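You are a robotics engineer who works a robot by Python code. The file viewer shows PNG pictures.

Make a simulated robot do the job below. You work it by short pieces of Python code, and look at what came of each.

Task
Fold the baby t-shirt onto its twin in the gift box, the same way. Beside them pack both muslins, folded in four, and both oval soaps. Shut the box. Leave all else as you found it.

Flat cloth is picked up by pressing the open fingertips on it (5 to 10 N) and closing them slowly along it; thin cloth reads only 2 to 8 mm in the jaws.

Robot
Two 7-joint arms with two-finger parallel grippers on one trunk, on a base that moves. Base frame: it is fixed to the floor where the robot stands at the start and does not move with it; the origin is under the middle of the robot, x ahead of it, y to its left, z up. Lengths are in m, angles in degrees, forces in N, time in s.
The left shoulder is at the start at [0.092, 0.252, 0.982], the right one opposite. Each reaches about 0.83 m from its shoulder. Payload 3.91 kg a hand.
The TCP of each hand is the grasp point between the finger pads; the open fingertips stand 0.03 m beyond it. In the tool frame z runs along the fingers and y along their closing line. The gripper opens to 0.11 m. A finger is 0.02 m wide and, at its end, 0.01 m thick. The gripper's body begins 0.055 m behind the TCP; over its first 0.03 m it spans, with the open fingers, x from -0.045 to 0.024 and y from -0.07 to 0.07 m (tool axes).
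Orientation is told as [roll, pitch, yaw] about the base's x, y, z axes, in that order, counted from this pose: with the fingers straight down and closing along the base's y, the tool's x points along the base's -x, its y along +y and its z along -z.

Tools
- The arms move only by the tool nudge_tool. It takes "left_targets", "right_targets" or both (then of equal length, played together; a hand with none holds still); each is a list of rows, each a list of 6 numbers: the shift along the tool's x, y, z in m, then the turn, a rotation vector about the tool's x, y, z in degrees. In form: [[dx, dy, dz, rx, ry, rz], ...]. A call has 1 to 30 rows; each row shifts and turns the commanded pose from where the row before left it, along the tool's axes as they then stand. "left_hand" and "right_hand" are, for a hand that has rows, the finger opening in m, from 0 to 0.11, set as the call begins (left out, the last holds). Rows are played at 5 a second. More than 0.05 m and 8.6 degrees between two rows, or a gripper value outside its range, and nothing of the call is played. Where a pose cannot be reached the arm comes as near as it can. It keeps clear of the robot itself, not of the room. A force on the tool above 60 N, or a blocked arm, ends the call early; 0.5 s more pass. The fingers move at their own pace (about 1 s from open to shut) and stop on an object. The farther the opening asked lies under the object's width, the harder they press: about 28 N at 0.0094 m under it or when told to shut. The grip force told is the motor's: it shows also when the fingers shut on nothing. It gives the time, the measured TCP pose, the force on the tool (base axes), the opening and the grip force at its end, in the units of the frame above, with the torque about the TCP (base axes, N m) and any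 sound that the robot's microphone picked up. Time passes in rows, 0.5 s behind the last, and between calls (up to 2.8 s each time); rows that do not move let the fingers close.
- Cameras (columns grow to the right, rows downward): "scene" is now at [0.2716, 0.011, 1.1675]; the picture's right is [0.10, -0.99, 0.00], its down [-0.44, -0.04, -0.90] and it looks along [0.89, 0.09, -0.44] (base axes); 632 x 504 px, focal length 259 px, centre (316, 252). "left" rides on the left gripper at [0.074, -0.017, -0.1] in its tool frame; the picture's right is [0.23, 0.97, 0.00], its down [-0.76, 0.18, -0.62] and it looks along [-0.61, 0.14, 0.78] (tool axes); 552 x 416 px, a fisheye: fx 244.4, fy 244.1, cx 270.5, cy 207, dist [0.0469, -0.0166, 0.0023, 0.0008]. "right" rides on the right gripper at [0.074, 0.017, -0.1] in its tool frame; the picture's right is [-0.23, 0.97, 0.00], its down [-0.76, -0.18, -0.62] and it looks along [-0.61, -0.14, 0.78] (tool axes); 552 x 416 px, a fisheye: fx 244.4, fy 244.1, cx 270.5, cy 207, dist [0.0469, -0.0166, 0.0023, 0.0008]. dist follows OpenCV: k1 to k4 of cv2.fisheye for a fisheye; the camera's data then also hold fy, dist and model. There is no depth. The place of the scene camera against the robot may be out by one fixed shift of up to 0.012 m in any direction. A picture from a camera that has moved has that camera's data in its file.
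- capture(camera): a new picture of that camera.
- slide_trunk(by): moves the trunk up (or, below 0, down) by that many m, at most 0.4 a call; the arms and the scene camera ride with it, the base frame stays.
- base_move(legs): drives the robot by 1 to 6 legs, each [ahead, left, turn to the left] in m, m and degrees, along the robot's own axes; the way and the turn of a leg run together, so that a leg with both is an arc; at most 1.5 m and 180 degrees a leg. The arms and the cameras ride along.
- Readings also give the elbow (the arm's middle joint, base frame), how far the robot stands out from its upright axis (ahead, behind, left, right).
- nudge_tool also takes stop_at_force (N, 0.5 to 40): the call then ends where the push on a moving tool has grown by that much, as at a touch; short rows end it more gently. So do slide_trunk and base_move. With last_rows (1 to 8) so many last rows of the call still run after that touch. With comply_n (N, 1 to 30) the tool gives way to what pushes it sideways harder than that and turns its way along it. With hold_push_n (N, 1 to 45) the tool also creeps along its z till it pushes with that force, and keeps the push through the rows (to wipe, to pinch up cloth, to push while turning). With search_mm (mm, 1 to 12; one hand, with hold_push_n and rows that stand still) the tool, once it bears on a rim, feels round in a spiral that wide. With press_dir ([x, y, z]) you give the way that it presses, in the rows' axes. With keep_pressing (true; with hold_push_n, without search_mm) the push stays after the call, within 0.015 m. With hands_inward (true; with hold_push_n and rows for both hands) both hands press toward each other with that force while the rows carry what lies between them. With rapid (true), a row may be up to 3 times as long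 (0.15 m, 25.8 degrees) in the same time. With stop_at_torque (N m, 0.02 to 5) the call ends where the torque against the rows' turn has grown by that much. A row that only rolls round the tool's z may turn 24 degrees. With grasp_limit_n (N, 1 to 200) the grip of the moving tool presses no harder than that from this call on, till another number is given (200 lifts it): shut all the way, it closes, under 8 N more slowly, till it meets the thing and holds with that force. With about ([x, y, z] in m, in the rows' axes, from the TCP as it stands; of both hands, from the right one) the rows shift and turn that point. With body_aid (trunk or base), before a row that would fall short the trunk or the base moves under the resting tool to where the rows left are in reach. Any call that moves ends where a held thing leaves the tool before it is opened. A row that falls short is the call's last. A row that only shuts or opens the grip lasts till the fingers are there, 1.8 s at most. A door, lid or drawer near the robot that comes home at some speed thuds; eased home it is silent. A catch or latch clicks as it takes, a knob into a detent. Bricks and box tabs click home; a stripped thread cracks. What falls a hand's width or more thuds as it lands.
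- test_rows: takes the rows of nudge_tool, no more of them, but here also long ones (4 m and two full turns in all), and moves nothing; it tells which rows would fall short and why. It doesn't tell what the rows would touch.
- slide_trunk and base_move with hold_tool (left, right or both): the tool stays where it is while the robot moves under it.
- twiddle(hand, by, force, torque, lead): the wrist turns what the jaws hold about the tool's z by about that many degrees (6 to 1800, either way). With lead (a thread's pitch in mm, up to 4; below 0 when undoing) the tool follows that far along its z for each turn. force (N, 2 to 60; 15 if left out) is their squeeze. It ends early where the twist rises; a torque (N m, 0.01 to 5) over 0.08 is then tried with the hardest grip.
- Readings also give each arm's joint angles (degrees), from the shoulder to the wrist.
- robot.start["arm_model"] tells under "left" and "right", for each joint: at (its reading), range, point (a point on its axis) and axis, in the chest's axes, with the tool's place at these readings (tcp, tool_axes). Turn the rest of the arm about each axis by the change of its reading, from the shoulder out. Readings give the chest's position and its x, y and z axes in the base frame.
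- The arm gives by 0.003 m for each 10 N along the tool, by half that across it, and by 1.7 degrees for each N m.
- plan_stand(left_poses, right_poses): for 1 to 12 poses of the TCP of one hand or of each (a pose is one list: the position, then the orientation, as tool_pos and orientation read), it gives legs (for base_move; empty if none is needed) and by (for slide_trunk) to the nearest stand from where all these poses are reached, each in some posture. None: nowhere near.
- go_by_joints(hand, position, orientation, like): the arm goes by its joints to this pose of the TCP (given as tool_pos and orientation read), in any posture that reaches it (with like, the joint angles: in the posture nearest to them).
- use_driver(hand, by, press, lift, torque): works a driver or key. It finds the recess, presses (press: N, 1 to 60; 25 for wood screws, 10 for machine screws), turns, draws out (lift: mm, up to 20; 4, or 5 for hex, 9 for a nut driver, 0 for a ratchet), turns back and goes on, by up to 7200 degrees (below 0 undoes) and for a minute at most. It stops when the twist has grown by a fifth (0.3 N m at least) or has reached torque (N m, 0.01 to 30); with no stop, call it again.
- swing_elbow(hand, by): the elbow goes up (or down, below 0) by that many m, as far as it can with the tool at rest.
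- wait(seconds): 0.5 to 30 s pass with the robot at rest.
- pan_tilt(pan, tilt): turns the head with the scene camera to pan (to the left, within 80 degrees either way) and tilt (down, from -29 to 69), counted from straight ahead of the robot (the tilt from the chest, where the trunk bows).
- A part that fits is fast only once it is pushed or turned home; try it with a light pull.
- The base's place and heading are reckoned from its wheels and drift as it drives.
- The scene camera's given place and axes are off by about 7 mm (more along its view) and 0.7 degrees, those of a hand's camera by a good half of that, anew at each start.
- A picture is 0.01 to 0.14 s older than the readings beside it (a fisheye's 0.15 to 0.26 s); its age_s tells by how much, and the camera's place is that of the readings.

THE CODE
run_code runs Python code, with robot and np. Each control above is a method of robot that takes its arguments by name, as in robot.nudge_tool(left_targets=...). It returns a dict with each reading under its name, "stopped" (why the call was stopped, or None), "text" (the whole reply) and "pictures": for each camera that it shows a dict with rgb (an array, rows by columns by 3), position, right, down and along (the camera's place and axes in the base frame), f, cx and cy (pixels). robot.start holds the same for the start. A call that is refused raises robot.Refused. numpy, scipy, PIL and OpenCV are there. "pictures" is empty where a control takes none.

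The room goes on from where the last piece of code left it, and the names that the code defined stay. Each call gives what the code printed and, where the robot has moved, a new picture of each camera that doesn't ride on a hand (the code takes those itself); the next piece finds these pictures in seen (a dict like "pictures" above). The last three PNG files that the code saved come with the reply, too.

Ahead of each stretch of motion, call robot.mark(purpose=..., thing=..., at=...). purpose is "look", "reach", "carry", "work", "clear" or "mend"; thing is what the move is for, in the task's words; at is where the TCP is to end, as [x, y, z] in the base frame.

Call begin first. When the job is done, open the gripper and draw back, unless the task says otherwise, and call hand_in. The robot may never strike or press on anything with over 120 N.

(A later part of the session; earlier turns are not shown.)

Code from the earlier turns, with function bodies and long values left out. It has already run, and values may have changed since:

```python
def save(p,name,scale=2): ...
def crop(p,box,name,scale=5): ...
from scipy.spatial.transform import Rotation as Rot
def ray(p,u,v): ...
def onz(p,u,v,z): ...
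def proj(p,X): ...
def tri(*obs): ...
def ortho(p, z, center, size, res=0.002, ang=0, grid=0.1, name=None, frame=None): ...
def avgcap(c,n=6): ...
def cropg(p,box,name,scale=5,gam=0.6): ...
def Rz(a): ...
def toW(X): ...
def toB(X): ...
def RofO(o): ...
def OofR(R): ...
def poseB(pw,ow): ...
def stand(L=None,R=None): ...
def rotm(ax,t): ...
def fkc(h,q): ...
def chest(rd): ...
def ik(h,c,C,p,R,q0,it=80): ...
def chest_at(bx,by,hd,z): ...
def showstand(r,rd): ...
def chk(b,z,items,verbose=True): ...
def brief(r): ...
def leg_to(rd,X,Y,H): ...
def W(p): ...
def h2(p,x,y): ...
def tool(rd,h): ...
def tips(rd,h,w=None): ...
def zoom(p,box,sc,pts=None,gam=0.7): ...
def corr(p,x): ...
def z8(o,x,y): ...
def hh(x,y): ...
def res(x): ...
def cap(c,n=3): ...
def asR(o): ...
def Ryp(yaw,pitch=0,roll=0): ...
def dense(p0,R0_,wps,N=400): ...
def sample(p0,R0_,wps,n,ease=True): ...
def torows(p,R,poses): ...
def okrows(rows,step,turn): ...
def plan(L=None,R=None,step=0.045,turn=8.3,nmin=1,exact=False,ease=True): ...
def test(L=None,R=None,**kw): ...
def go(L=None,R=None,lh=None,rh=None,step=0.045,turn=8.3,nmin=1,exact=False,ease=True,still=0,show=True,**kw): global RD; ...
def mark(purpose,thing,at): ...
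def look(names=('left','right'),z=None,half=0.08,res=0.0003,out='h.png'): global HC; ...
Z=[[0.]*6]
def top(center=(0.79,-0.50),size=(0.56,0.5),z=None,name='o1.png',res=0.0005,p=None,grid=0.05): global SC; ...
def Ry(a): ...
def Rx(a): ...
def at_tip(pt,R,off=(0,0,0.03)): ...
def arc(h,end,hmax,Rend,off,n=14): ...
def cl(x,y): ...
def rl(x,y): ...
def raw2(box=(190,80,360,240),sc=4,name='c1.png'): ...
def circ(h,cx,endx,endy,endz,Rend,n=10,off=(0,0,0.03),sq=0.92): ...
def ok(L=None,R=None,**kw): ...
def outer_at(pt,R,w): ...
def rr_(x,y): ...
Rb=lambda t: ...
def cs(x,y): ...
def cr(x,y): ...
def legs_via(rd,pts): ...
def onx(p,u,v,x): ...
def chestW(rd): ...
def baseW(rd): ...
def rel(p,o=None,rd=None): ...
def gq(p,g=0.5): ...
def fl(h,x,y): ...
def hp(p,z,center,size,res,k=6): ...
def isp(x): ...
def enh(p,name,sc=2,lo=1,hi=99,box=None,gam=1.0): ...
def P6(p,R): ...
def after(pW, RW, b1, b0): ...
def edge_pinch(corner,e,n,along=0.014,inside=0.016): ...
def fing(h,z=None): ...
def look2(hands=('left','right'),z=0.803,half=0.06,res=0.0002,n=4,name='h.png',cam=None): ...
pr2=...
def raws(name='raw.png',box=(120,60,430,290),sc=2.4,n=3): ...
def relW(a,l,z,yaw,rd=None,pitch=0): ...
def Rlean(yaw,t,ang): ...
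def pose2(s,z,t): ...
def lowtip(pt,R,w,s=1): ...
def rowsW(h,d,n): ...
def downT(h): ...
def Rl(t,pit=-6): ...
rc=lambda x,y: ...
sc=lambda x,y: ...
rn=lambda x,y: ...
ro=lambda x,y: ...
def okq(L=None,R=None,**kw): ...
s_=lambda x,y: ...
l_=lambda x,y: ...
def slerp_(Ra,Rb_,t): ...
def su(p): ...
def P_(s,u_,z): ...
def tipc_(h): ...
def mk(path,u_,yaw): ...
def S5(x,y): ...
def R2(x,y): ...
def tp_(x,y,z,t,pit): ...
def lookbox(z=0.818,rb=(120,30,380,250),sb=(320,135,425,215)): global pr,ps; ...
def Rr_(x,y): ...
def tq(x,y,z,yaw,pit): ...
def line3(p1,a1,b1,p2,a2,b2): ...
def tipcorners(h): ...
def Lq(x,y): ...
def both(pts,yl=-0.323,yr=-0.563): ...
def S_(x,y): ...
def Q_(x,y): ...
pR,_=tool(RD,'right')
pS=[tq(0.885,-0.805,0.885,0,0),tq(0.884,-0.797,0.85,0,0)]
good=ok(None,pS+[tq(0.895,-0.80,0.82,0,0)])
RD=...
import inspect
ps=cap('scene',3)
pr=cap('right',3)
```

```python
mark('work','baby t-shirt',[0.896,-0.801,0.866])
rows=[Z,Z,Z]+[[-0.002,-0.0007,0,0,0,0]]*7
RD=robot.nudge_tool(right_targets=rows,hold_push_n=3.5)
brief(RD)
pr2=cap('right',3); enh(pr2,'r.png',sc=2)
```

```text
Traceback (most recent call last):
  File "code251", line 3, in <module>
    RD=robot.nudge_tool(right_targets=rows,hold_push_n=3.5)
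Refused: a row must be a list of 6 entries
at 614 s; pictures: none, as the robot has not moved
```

```python
print(Z)
z6=[0,0,0,0,0,0]
rows=[z6]*3+[[-0.002,-0.0007,0,0,0,0]]*7
RD=robot.nudge_tool(right_targets=rows,hold_push_n=3.5)
brief(RD)
pr2=cap('right',3); enh(pr2,'r.png',sc=2)
```

```text
[[0.0, 0.0, 0.0, 0.0, 0.0, 0.0]]
l W[ 0.7548 -0.2797  0.9447] o[ -0.2  -0.1 -91. ] F[ 0.1  0.  -0.1] w 0.0158 f 0.0
r W[ 0.8973 -0.8019  0.8667] o[ 0.2  0.3 -0.2] F[-2.8  0.8  2.9] w 0.0699 f 0.1
t 616.5 base W[ 0.3123 -0.5166] -0.4 chest z 1.054 stopped: None
right joints allow a turn about the tool's z of: [130.0, -210.0]
at 617 s; pictures: scene, r.png
```

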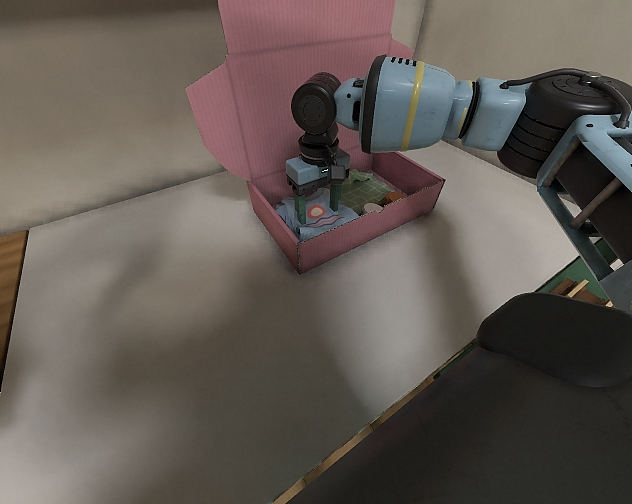

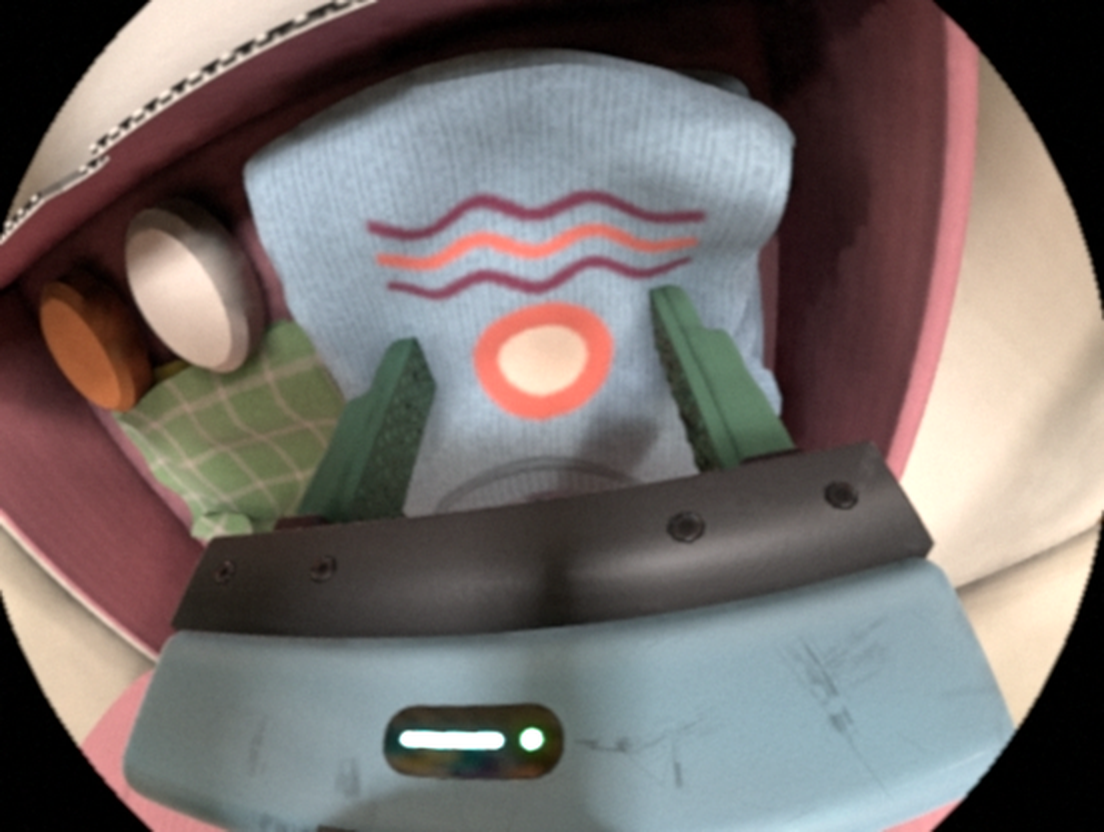

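```python
p,R=tool(RD,'right')
path=[(p+np.array([0,0,0.025]),R),(np.array([0.888,-0.81,0.945]),R)]
print(ok(None,path))
mark('clear','baby t-shirt',path[-1][0])
RD=go(None,path)
pr3=cap('right',3); enh(pr3,'r.png',sc=2,gam=0.7)
ps=cap('scene',3); enh(ps,'s.png',sc=4,box=(170,0,470,290))
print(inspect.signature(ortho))
```

```text
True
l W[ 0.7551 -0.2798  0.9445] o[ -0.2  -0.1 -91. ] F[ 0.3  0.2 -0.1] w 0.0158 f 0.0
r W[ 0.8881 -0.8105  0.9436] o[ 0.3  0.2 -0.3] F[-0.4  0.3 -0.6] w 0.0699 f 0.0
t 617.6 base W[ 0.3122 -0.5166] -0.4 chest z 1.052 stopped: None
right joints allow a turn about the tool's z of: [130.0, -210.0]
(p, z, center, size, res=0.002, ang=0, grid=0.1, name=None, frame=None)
at 618 s; pictures: scene, r.png, s.png
```

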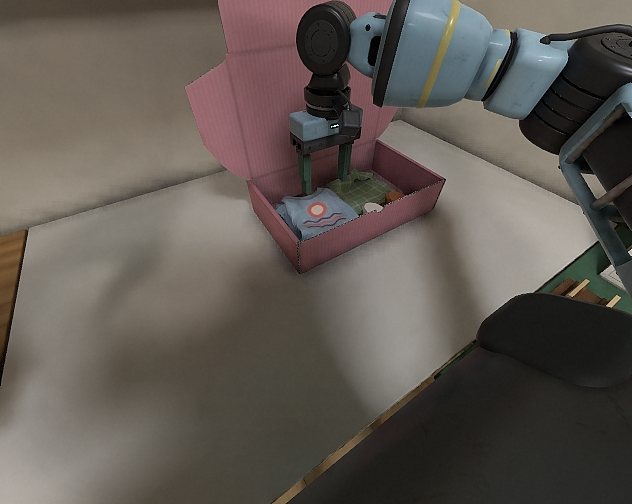

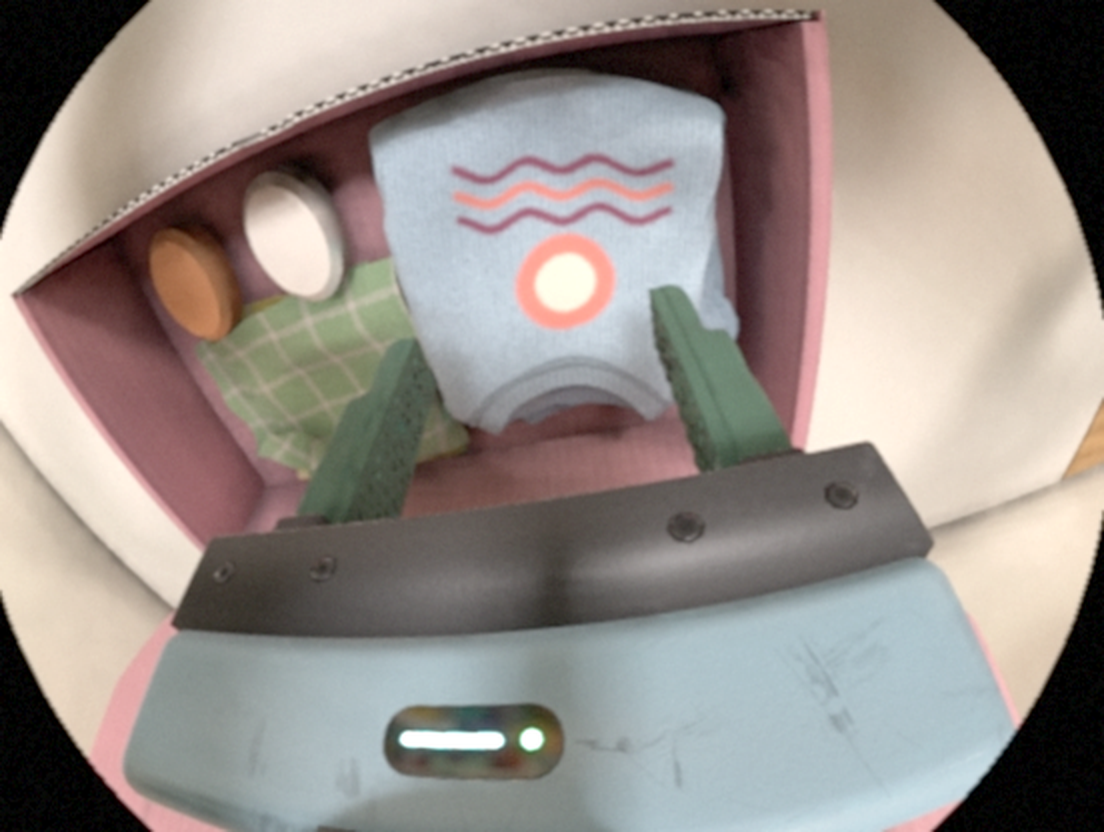

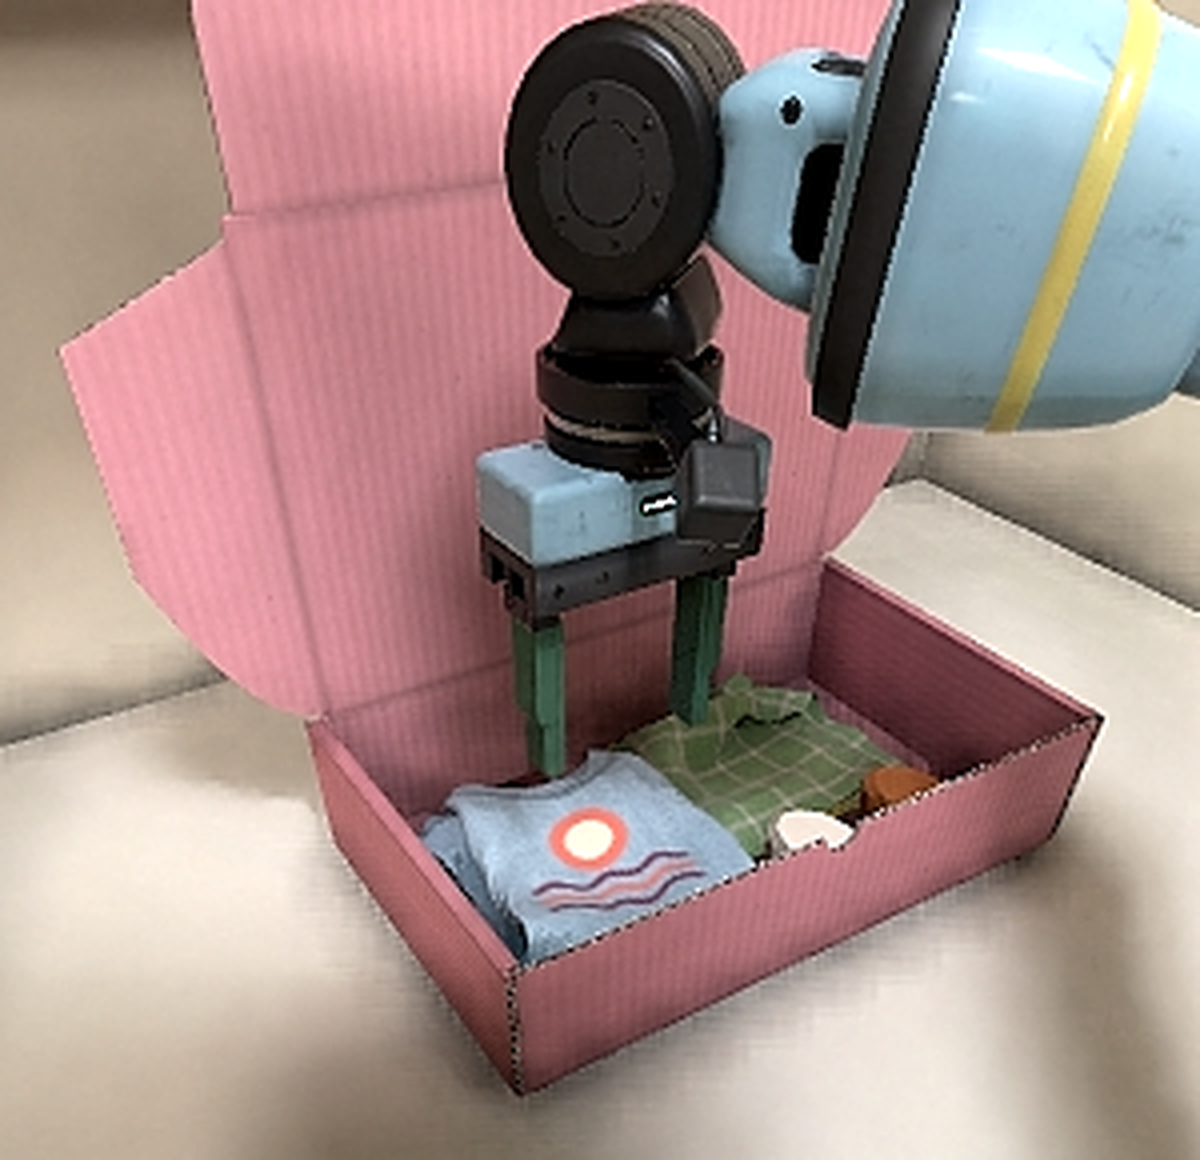

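```python
print(pr3['position'], toW(np.array(pr3['position'])) if 'position' in pr3 else None)
ortho(pr3,0.835,(0.90,-0.86),(0.44,0.30),res=0.0005,grid=0.02,name='o.png')
enh(pr3,'r.png',sc=5,box=(150,0,420,130),gam=0.55)
```

```text
[ 0.8166 -0.7927  1.0436] [ 0.1672 -1.1257  1.0436]
at 618 s; pictures: o.png, r.png
```

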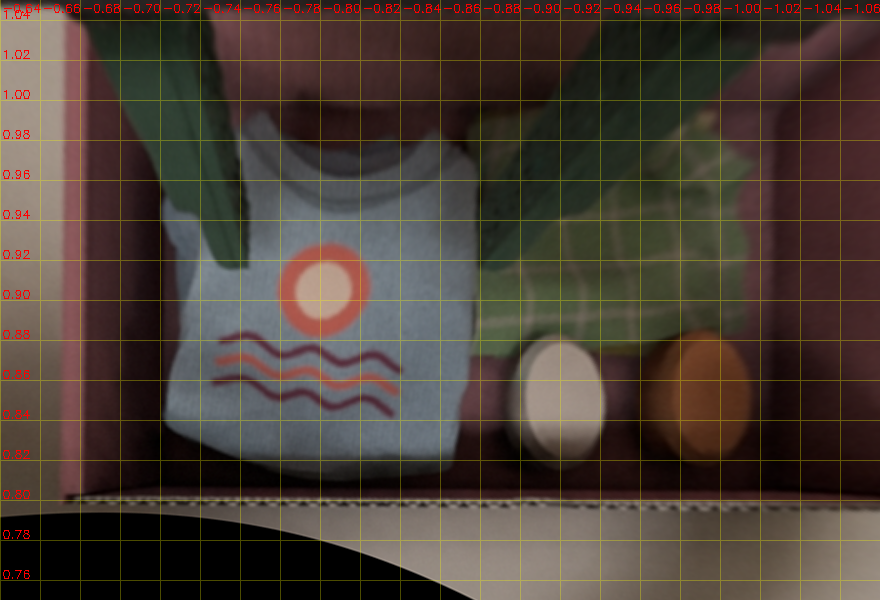

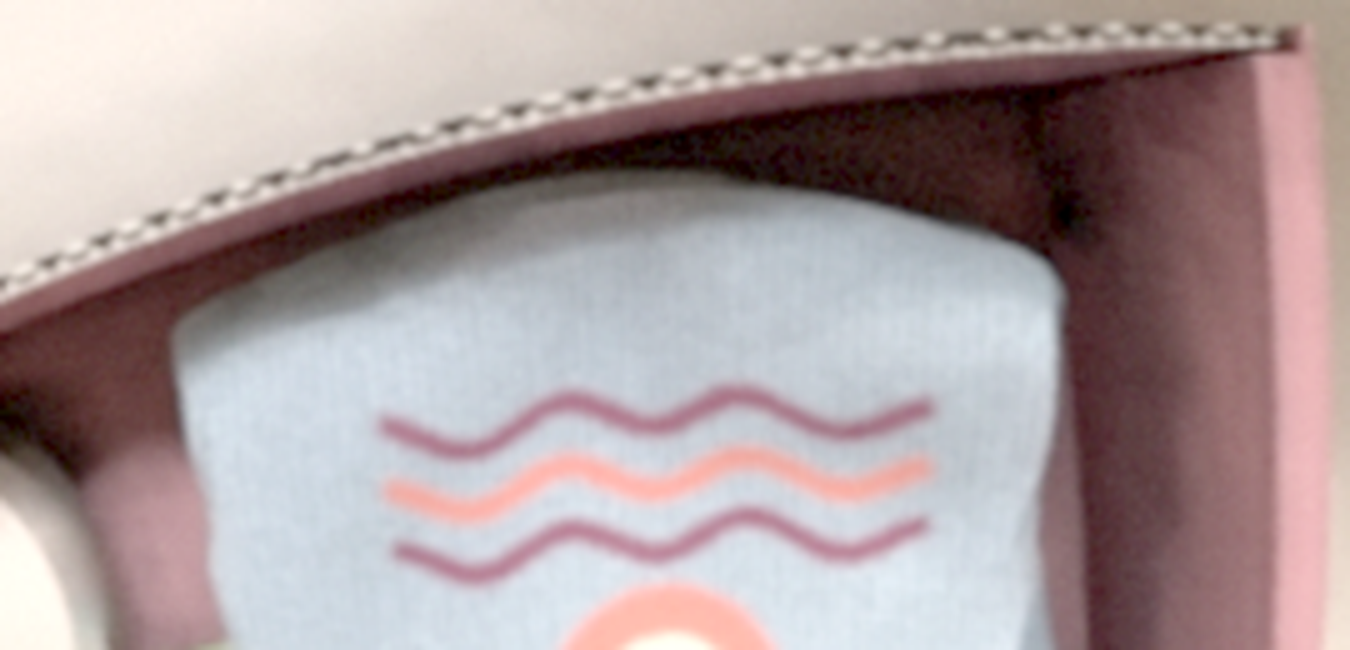

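```python
for h in ('right',):
    m=robot.start['arm_model'][h]
    print(m.keys() if isinstance(m,dict) else type(m))
    J=m['joints'] if 'joints' in m else m
    for j in J: print(j)
    print(m.get('tcp'), m.get('tool_axes'))
print([k for k in RD.keys()])
print(RD['right_joints'] if 'right_joints' in RD else None)
pl=cap('left',3); enh(pl,'l.png',sc=2)
```

```text
dict_keys(['at', 'range', 'point', 'axis', 'slides', 'tcp', 'tool_axes'])
at
range
point
axis
slides
tcp
tool_axes
[0.3559, -0.2911, 0.2142] [[-0.7969, 0.003, -0.6041], [0.004, 1.0, -0.0003], [0.6041, -0.0027, -0.7969]]
['stopped', 'text', 'clock', 'left_tool_pos', 'left_orientation', 'left_wrist_force', 'left_moment', 'left_grip_width', 'left_finger_force', 'left_joint angles', 'left_elbow', 'right_tool_pos', 'right_orientation', 'right_wrist_force', 'right_moment', 'right_grip_width', 'right_finger_force', 'right_joint angles', 'right_elbow', "right joints allow a turn about the tool's z of", 'trunk travel left (down, up)', 'robot x, y, heading', 'stands out', 'chest position', 'chest axes', 'head pan, tilt', 'pictures']
None
at 618 s; pictures: l.png
```

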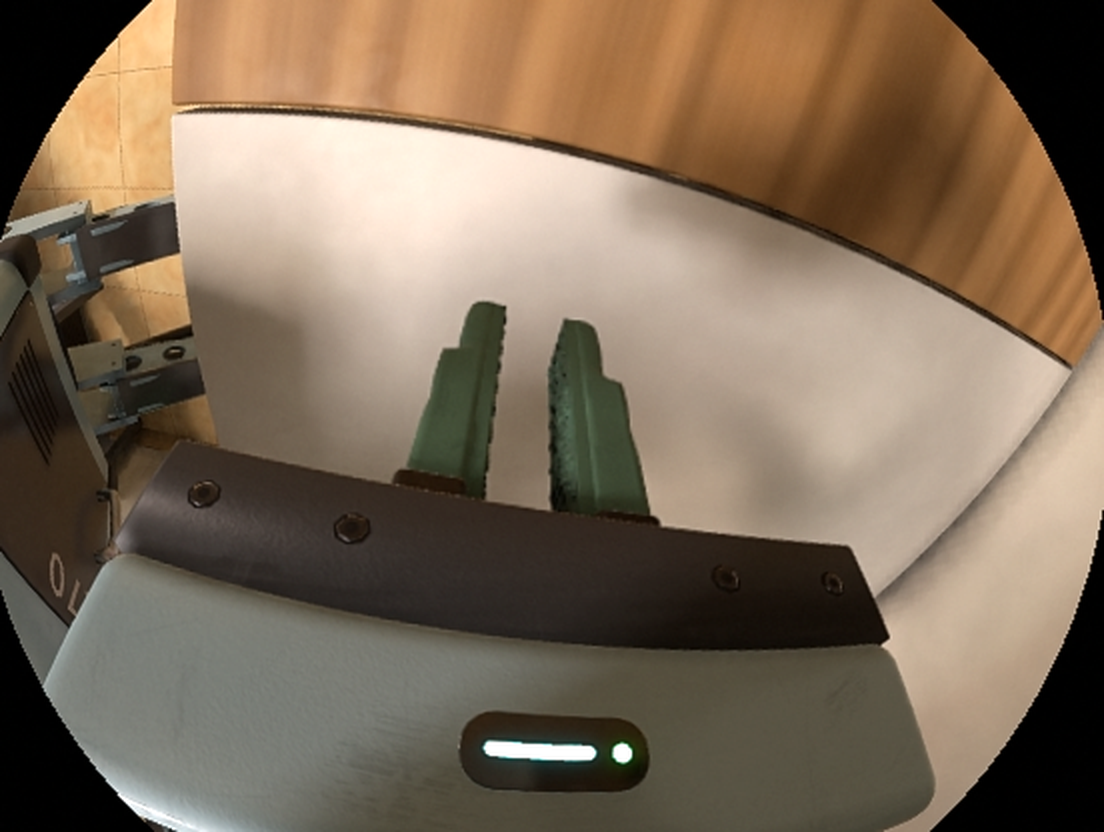

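```python
m=robot.start['arm_model']['right']
for k in m: print(k, np.round(np.array(m[k],float),4).tolist() if k!='slides' else m[k])
print(RD['right_joint angles'],RD['left_joint angles'],RD['chest position'],RD['trunk travel left (down, up)'],RD['stands out'])
def sp(u,v): return (170+u/4-0.375, v/4-0.375)
for nm,(u,v) in dict(hinge=(312,716),c1=(250,690),c2=(190,640),c3=(135,580),top=(60,352),wtop=(225,240),flapc=(228,215),crease0=(328,712),crease1=(240,240)).items():
    print(nm, np.round(onx(ps,*sp(u,v),1.025),4))
for nm,(u,v) in dict(FL=(513,968),FR=(1102,718),BR=(830,557),BL=(310,722)).items():
    print(nm,np.round(onz(ps,*sp(u,v),0.886),4))
```

```text
at [152.95, 55.85, -95.29, 107.1, 108.59, -101.16, 52.55]
range [[-66.0, 170.0], [-23.0, 147.0], [-147.0, 147.0], [2.0, 144.0], [-164.0, 164.0], [-115.0, 115.0], [-172.0, 172.0]]
point [[0.02, -0.182, 0.0], [0.02, -0.252, 0.0], [0.0455, -0.3346, 0.0499], [0.1187, -0.5106, 0.1871], [0.1656, -0.453, 0.2581], [0.2411, -0.2906, 0.3656], [0.2743, -0.2907, 0.3218]]
axis [[0.0, -1.0, 0.0], [0.8906, 0.0, -0.4548], [0.2553, -0.8275, 0.5], [-0.8521, 0.0517, 0.5208], [0.3616, 0.7776, 0.5144], [0.6302, -0.6104, 0.4798], [0.6041, -0.0027, -0.7969]]
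slides [False, False, False, False, False, False, False]
tcp [0.3559, -0.2911, 0.2142]
tool_axes [[-0.7969, 0.003, -0.6041], [0.004, 1.0, -0.0003], [0.6041, -0.0027, -0.7969]]
[137.2, 45.7, -94.9, 86.2, 99.6, -95.5, 40.6] [143.9, 54.0, -97.1, 119.4, 105.3, -92.4, -25.7] [0.6112, -0.1818, 1.052] [-0.304, 0.21] [0.63, 0.32, 0.57, 0.54]
hinge [ 1.025  -0.6998  0.8903]
c1 [ 1.025  -0.6714  0.9151]
c2 [ 1.025  -0.6502  0.9488]
c3 [ 1.025  -0.6349  0.9822]
top [ 1.025  -0.6356  1.0719]
wtop [ 1.025  -0.7086  1.0989]
flapc [ 1.025  -0.7119  1.1064]
crease0 [ 1.025  -0.7089  0.8896]
crease1 [ 1.025  -0.7145  1.0982]
FL [ 0.8065 -0.6993  0.886 ]
FR [ 0.7983 -1.0598  0.886 ]
BR [ 1.0233 -1.0646  0.886 ]
BL [ 1.027  -0.6985  0.886 ]
at 618 s; pictures: none, as the robot has not moved
```

```python
def ray(p,u,v):
    a=onz(p,u,v,0.0); c=np.array(p['position']); d=a-c
    if d@np.array(p['along'])<0: d=-d
    return c,d/np.linalg.norm(d)
for uv in [(10,237),(25,240),(45,300),(75,390),(103,480),(115,500),(108,540)]:
    c,d=ray(pl,uv[0]/2,uv[1]/2)
    print(uv,[np.round(c+d*(y-c[1])/d[1],3).tolist() for y in (-0.42,-0.47,-0.52)])
for uv in [(175,200),(190,330),(215,440)]:
    print('edge',np.round(onz(pl,uv[0]/2,uv[1]/2,0.803),3))
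for uv in [(920,480),(1050,545),(1195,612)]:
    print('side',np.round(onz(ps,*sp(*uv),0.803),3))
for uv in [(590,232),(600,244),(612,262),(620,280),(560,285)]:
    print(uv,np.round(onz(ps,*uv,0.803),3),np.round(onz(ps,*uv,0.75),3))
print(ps['position'])
enh(ps,'s.png',sc=5,box=(480,150,632,350))
```

```text
Traceback (most recent call last):
  File "code4", line 16, in onz
    o,d=ray(p,u,v); return o+d*(z-o[2])/d[2]
        ~~~^^^^^^^
  File "code257", line 2, in ray
    a=onz(p,u,v,0.0); c=np.array(p['position']); d=a-c
  File "code4", line 16, in onz
    o,d=ray(p,u,v); return o+d*(z-o[2])/d[2]
        ~~~^^^^^^^
  File "code257", line 2, in ray
    a=onz(p,u,v,0.0); c=np.array(p['position']); d=a-c
RecursionError: maximum recursion depth exceeded
at 618 s; pictures: none, as the robot has not moved
```

```python
import cv2
print({k:(v if k!='rgb' else v.shape) for k,v in pl.items()})
def ray(p,u,v):
    o=np.array(p['position'],float)
    x=(u-p['cx'])/p['f']; y=(v-p['cy'])/p.get('fy',p['f'])
    if p.get('dist') is not None and p.get('model','')and 'fish' in str(p.get('model')):
        k=p['dist']; td=np.hypot(x,y); th=td
        for _ in range(20):
            th-= (th*(1+k[0]*th**2+k[1]*th**4+k[2]*th**6+k[3]*th**8)-td)/(1+3*k[0]*th**2+5*k[1]*th**4+7*k[2]*th**6+9*k[3]*th**8)
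        s=np.sin(th)/td if td>1e-9 else 1.0
        c=np.array([x*s,y*s,np.cos(th)])
    else: c=np.array([x,y,1.0])
    d=c[0]*np.array(p['right'])+c[1]*np.array(p['down'])+c[2]*np.array(p['along'])
    return o,d/np.linalg.norm(d)
for p in (pl,ps,pr3):
    for uv in [(100,100),(400,300)]:
        o,d=ray(p,*uv); print(uv,proj(p,o+0.3*d))
print(np.round(onx(ps,*sp(60,352),1.025),4),'was [1.025 -0.6356 1.0719]')
```

```text
{'position': array([ 0.7437, -0.2057,  1.0435]), 'right': array([ 0.9766,  0.215 , -0.0033]), 'down': array([ 0.1691, -0.7586,  0.6293]), 'along': array([ 0.1328, -0.6151, -0.7772]), 'f': 244.4, 'cx': 270.5, 'cy': 207.0, 'fy': 244.1, 'dist': array([ 0.0469, -0.0166,  0.0023,  0.0008]), 'model': 'fisheye', 'age_s': 0.173, 'rgb': (416, 552, 3)}
(100, 100) [100. 100.]
(400, 300) [400. 300.]
(100, 100) [100. 100.]
(400, 300) [400. 300.]
(100, 100) [100. 100.]
(400, 300) [400. 300.]
[ 1.025  -0.6356  1.0719] was [1.025 -0.6356 1.0719]
at 618 s; pictures: none, as the robot has not moved
```

```python
for uv in [(10,237),(25,240),(45,300),(75,390),(103,480),(115,500),(108,540)]:
    c,d=ray(pl,uv[0]/2,uv[1]/2)
    print(uv,[np.round(c+d*(y-c[1])/d[1],3).tolist() for y in (-0.42,-0.47,-0.52)])
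for uv in [(175,200),(190,330),(215,440)]:
    print('edge',np.round(onz(pl,uv[0]/2,uv[1]/2,0.803),3))
for uv in [(920,480),(1050,545),(1195,612)]:
    print('side',np.round(onz(ps,*sp(*uv),0.803),3))
for uv in [(590,232),(600,244),(612,262),(620,280),(560,285)]:
    print(uv,np.round(onz(ps,*uv,0.803),3),np.round(onz(ps,*uv,0.75),3))
print(ps['position'])
enh(ps,'s.png',sc=5,box=(480,150,632,350))
```

```text
(10, 237) [[0.032, -0.42, 0.584], [-0.135, -0.47, 0.477], [-0.301, -0.52, 0.37]]
(25, 240) [[0.083, -0.42, 0.593], [-0.072, -0.47, 0.487], [-0.226, -0.52, 0.382]]
(45, 300) [[0.29, -0.42, 0.729], [0.185, -0.47, 0.655], [0.079, -0.52, 0.582]]
(75, 390) [[0.446, -0.42, 0.838], [0.377, -0.47, 0.79], [0.308, -0.52, 0.742]]
(103, 480) [[0.53, -0.42, 0.904], [0.48, -0.47, 0.871], [0.43, -0.52, 0.839]]
(115, 500) [[0.547, -0.42, 0.914], [0.502, -0.47, 0.884], [0.456, -0.52, 0.854]]
(108, 540) [[0.559, -0.42, 0.94], [0.516, -0.47, 0.915], [0.473, -0.52, 0.891]]
edge [ 0.55  -0.289  0.803]
edge [ 0.547 -0.377  0.803]
edge [ 0.545 -0.476  0.803]
side [ 1.229 -1.374  0.803]
side [ 1.069 -1.369  0.803]
side [ 0.928 -1.371  0.803]
(590, 232) [ 0.56  -1.287  0.803] [ 0.564 -1.384  0.75 ]
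(600, 244) [ 0.532 -1.264  0.803] [ 0.532 -1.358  0.75 ]
(612, 262) [ 0.497 -1.228  0.803] [ 0.492 -1.317  0.75 ]
(620, 280) [ 0.47  -1.19   0.803] [ 0.462 -1.273  0.75 ]
(560, 285) [ 0.524 -1.085  0.803] [ 0.523 -1.154  0.75 ]
[ 0.5326 -0.5643  1.199 ]
at 618 s; pictures: s.png
```

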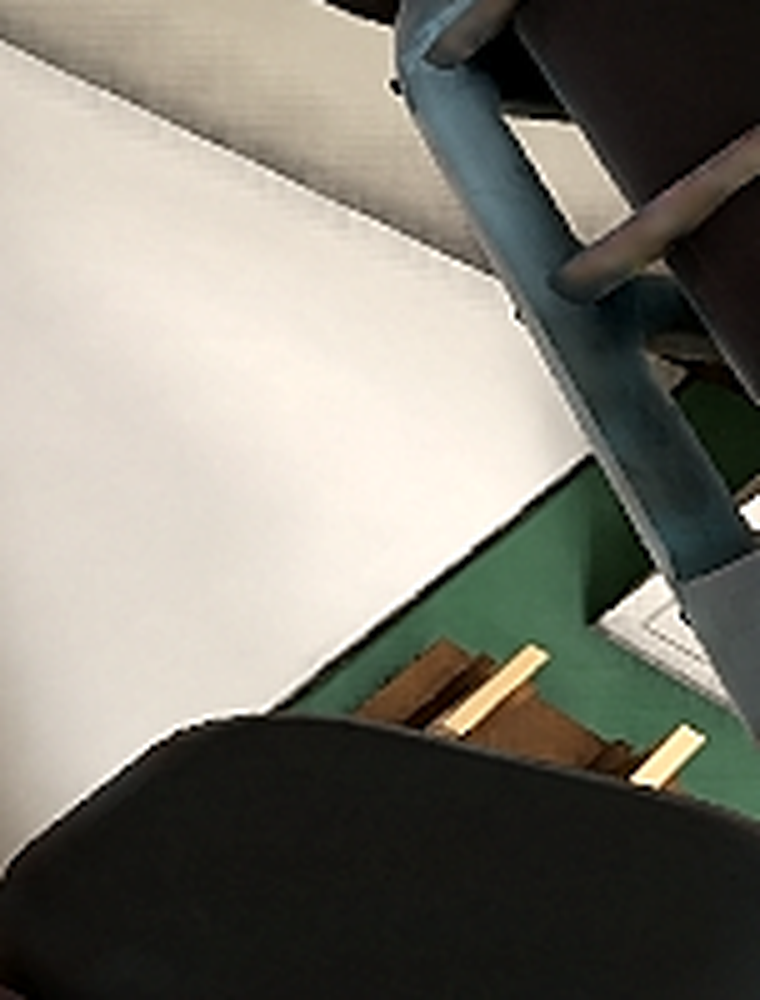

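```python
HX,HZ=1.025,0.886
YC={'left':-0.709,'right':-1.053}
SG={'left':1.0,'right':-1.0}
def lidax(th):
    t=np.radians(th); return np.array([-np.sin(t),0,np.cos(t)]),np.array([-np.cos(t),0,-np.sin(t)])
def wingpt(h,th,ph,s,d):
    u,n=lidax(th); f=np.radians(ph)
    return np.array([HX,YC[h],HZ])+s*u+d*(np.cos(f)*np.array([0,SG[h],0])+np.sin(f)*n)
def Rwing(h,psi,pit=20):
    return Ryp(-SG[h]*psi,-(90-pit))@Rz(np.radians(90*SG[h]))
def wingpose(h,ph,psi,th=0,s=0.145,a=0.028,pit=20,gap=0.0):
    R=Rwing(h,psi,pit); f=R[:,2]; xo=R[:,0]      # xo points outboard
    if ph<=90-psi:
        T=wingpt(h,th,ph,s,0.077)+f*a/np.cos(np.radians(pit))
    else:
        T=wingpt(h,th,ph,s-a*np.tan(np.radians(pit)),0.077-a)
    return at_tip(T+xo*(0.0115+gap),R),R
print(np.round(Rwing('right',35),3),np.round(Rwing('left',40),3))
print(at_tip(np.array([1,0,1.]),Rwing('right',35)))
```

```text
[[ 0.574 -0.28   0.77 ]
 [-0.819 -0.196  0.539]
 [-0.    -0.94  -0.342]] [[ 0.643  0.262  0.72 ]
 [ 0.766 -0.22  -0.604]
 [-0.     0.94  -0.342]]
(array([ 0.9769, -0.0162,  1.0103]), array([[ 0.5736, -0.2802,  0.7698],
       [-0.8192, -0.1962,  0.539 ],
       [-0.    , -0.9397, -0.342 ]]))
at 618 s; pictures: none, as the robot has not moved
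```

```python
def wingpose(h,ph,psi,th=0,s=0.145,a=0.028,pit=20,gap=0.0):
    R=Rwing(h,psi,pit); f=R[:,2]; xo=R[:,0]
    if ph<=90-psi:
        T=wingpt(h,th,ph,s,0.077)+f*a/np.cos(np.radians(pit))
    else:
        T=wingpt(h,th,ph,s-a*np.tan(np.radians(pit)),0.077-a)
    return at_tip(T+xo*(0.0115+gap),R)
def sh(P,dx): return [(p+np.array([-dx,0,0]),R) for p,R in P]
PS={'left':40,'right':35}
def seq(h):
    ps0=PS[h]
    P=[wingpose(h,0,ps0,gap=0.012)]+[wingpose(h,ph,ps0) for ph in (0,15,30,45)]
    P+=[wingpose(h,ph,ps0+(55-ps0)*(ph-55)/43) for ph in (60,75,88,98)]
    P+=[wingpose(h,98,55,th) for th in (15,30,45,58)]
    return P
for h in ('left','right'):
    for p,R in seq(h): print(h,np.round(p+0.03*R[:,2],3),'wrist',np.round(p-0.19*R[:,2],3))
preR=at_tip(np.array([0.985,-1.16,1.04]),Rwing('right',18))
preL=at_tip(np.array([0.985,-0.585,1.04]),Rwing('left',40))
for dx in (0.07,0.09,0.11):
    print(dx,ok(sh([preL]+seq('left'),dx),None),ok(None,sh([preR]+seq('right'),dx)))
```

```text
left [ 1.062 -0.632  1.021] wrist [ 0.903 -0.499  1.096]
left [ 1.054 -0.641  1.021] wrist [ 0.895 -0.508  1.096]
left [ 1.034 -0.644  1.021] wrist [ 0.876 -0.511  1.096]
left [ 1.015 -0.652  1.021] wrist [ 0.857 -0.519  1.096]
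left [ 0.999 -0.664  1.021] wrist [ 0.841 -0.531  1.096]
left [ 0.99  -0.676  1.021] wrist [ 0.836 -0.538  1.096]
left [ 0.986 -0.688  1.021] wrist [ 0.845 -0.537  1.096]
left [ 0.985 -0.7    1.021] wrist [ 0.856 -0.538  1.096]
left [ 0.986 -0.709  1.021] wrist [ 0.867 -0.54   1.096]
left [ 0.953 -0.709  1.004] wrist [ 0.834 -0.54   1.079]
left [ 0.925 -0.709  0.978] wrist [ 0.806 -0.54   1.054]
left [ 0.905 -0.709  0.947] wrist [ 0.786 -0.54   1.022]
left [ 0.894 -0.709  0.916] wrist [ 0.776 -0.54   0.992]
right [ 1.061 -1.133  1.021] wrist [ 0.892 -1.252  1.096]
right [ 1.055 -1.123  1.021] wrist [ 0.885 -1.242  1.096]
right [ 1.035 -1.121  1.021] wrist [ 0.865 -1.239  1.096]
right [ 1.016 -1.113  1.021] wrist [ 0.847 -1.232  1.096]
right [ 1.    -1.101  1.021] wrist [ 0.831 -1.219  1.096]
right [ 0.99  -1.087  1.021] wrist [ 0.825 -1.212  1.096]
right [ 0.986 -1.074  1.021] wrist [ 0.838 -1.218  1.096]
right [ 0.985 -1.062  1.021] wrist [ 0.853 -1.221  1.096]
right [ 0.986 -1.053  1.021] wrist [ 0.867 -1.222  1.096]
right [ 0.953 -1.053  1.004] wrist [ 0.834 -1.222  1.079]
right [ 0.925 -1.053  0.978] wrist [ 0.806 -1.222  1.054]
right [ 0.905 -1.053  0.947] wrist [ 0.786 -1.222  1.022]
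right [ 0.894 -1.053  0.916] wrist [ 0.776 -1.222  0.992]
right hand would fall short: row 20 (row 20: the arm is stretched; short by 0.007 m and 2.0 degrees; another posture of the arm reaches the last pose; with body_aid the robot looks for a place from which the rows are in reach)
0.07 True False
right hand would fall short: row 28 (row 28: joint 7 at its end (1 is at the shoulder); short by 0.014 m and 0.0 degrees; another posture of the arm reaches the last pose; with body_aid the robot looks for a place from which the rows are in reach)
0.09 True False
right hand would fall short: row 29, 30 (row 29: joint 1, 7 at its end (1 is at the shoulder); short by 0.009 m and 0.0 degrees; another posture of the arm reaches the last pose; with body_aid the robot looks for a place from which the rows are in reach)
0.11 True False
at 618 s; pictures: scene
```

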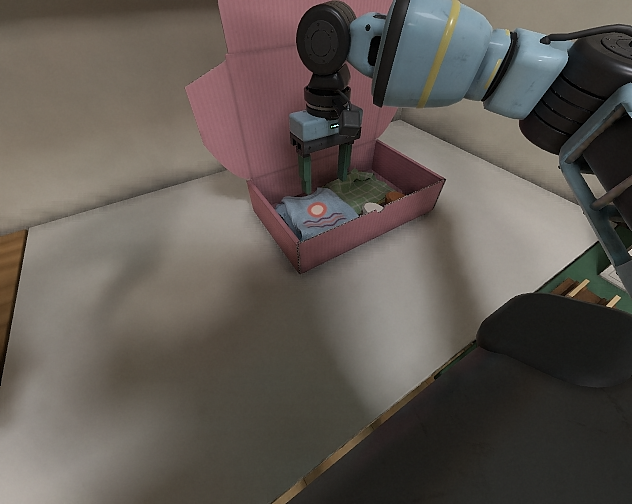

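```python
ROLL={'left':60,'right':60}
def Rwing(h,psi,pit=20):
    return Ryp(-SG[h]*psi,-(90-pit))@Rz(np.radians(ROLL[h]*SG[h]))
def wingpose(h,ph,psi,th=0,s=0.145,a=0.028,pit=20,gap=0.0):
    R=Rwing(h,psi,pit); f=R[:,2]
    xo=np.array([np.sin(np.radians(psi)),SG[h]*np.cos(np.radians(psi)),0])
    sup=0.01*(abs(xo@R[:,0])+abs(xo@R[:,1]))
    if ph<=90-psi:
        T=wingpt(h,th,ph,s,0.077)+f*a/np.cos(np.radians(pit))
    else:
        T=wingpt(h,th,ph,s-a*np.tan(np.radians(pit)),0.077-a)
    return at_tip(T+xo*(sup+0.0015+gap),R)
for r in (60,45,30):
    ROLL['right']=r
    preR=at_tip(np.array([0.985,-1.16,1.04]),Rwing('right',18))
    for dx in (0.09,0.10):
        print(r,dx,ok(None,sh([preR]+seq('right'),dx)))
```

```text
60 0.09 True
60 0.1 True
45 0.09 True
45 0.1 True
30 0.09 True
30 0.1 True
at 618 s; pictures: scene
```

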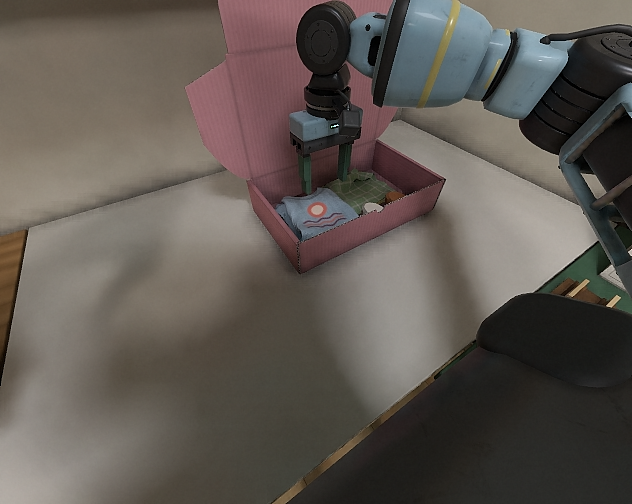

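```python
ROLL={'left':55,'right':55}
mark('reach','gift box lid',tool(RD,'right')[0])
RD=robot.base_move(legs=[[0.095,0.002,0]],hold_tool='right')
brief(RD)
print(np.round(toW(np.array(RD['right_elbow'])),3),RD['right_joint angles'])
```

```text
l W[ 0.8509 -0.2782  0.9452] o[ -0.2  -0.1 -91.1] F[-0.   0.1  0.1] w 0.0158 f 0.0
r W[ 0.889  -0.8105  0.9437] o[ 0.3  0.2 -0.4] F[-0.8  0.5 -0.6] w 0.0699 f 0.2
t 620.2 base W[ 0.4104 -0.5162] -0.2 chest z 1.055 stopped: None
[ 0.68  -1.034  1.094] [138.0, 58.1, -92.9, 110.1, 101.0, -96.2, 52.5]
at 620 s; pictures: scene
```

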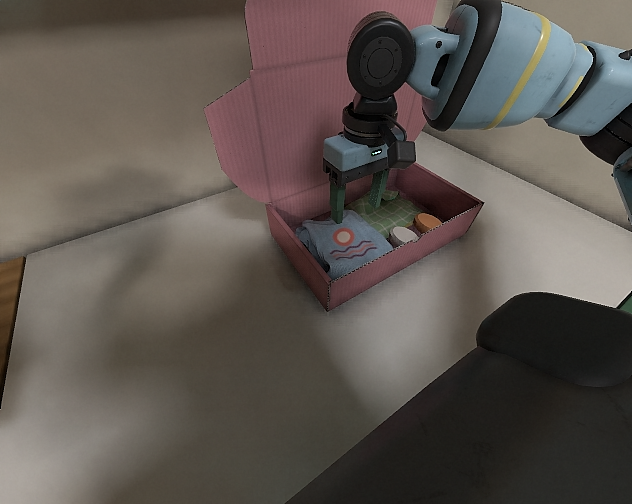

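```python
from scipy.spatial.transform import Slerp
def mixR(Ra,Rb,t): return Slerp([0,1],Rot.from_matrix([Ra,Rb]))(t).as_matrix()
preR=at_tip(np.array([0.985,-1.16,1.04]),Rwing('right',18))
preL=at_tip(np.array([0.985,-0.585,1.04]),Rwing('left',40))
pR,RR=tool(RD,'right'); pL,RL_=tool(RD,'left')
midR=at_tip(np.array([0.91,-0.95,0.985]),mixR(RR,preR[1],0.45))
midL=at_tip(np.array([0.905,-0.42,0.98]),mixR(RL_,preL[1],0.45))
print(ok([midL,preL]+seq('left'),None),ok(None,[midR,preR]+seq('right')),ok([midL,preL],[midR,preR]))
```

```text
True True True
at 620 s; pictures: scene
```

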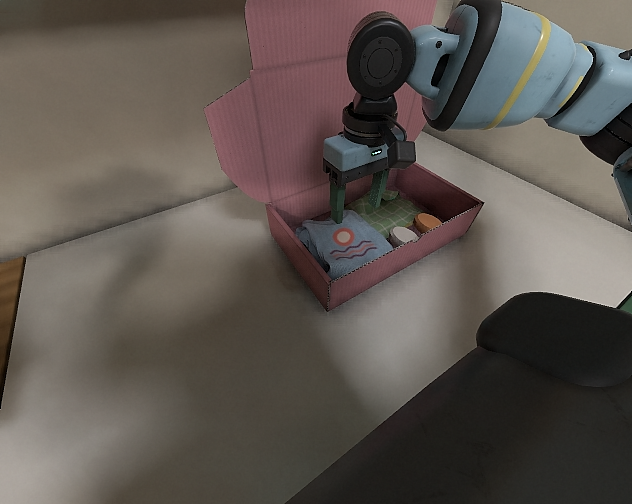

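```python
mark('reach','gift box lid wings',preR[0])
RD=go([midL,preL],[midR,preR],lh=0.0,rh=0.0,step=0.04,turn=7.5)
print(np.round(toW(np.array(RD['right_elbow'])),3),RD['right_joint angles'],RD['left_joint angles'])
pl=cap('left',3); pr=cap('right',3); ps=cap('scene',3)
enh(pl,'l.png',sc=2); enh(pr,'r.png',sc=2); enh(ps,'s.png',sc=2)
```

```text
l W[ 0.9642 -0.5672  1.0507] o[  65.8  -32.5 -116.7] F[-0.8  0.9 -0.1] w 0.0000 f 20.0
r W[ 0.9585 -1.169   1.0503] o[-66.4 -32.5  94.6] F[-0.4  0.   0.7] w 0.0000 f 14.4
t 624.0 base W[ 0.4107 -0.5163] -0.2 chest z 1.054 stopped: None
left joints allow a turn about the tool's z of: [240.0, -220.0]
right joints allow a turn about the tool's z of: [270.0, -60.0]
[ 0.514 -1.099  1.05 ] [137.5, 90.0, -91.0, 72.1, 134.5, -48.3, -106.2] [133.6, 25.9, -87.9, 114.9, 38.3, -53.4, 16.2]
at 624 s; pictures: scene, l.png, r.png, s.png
```

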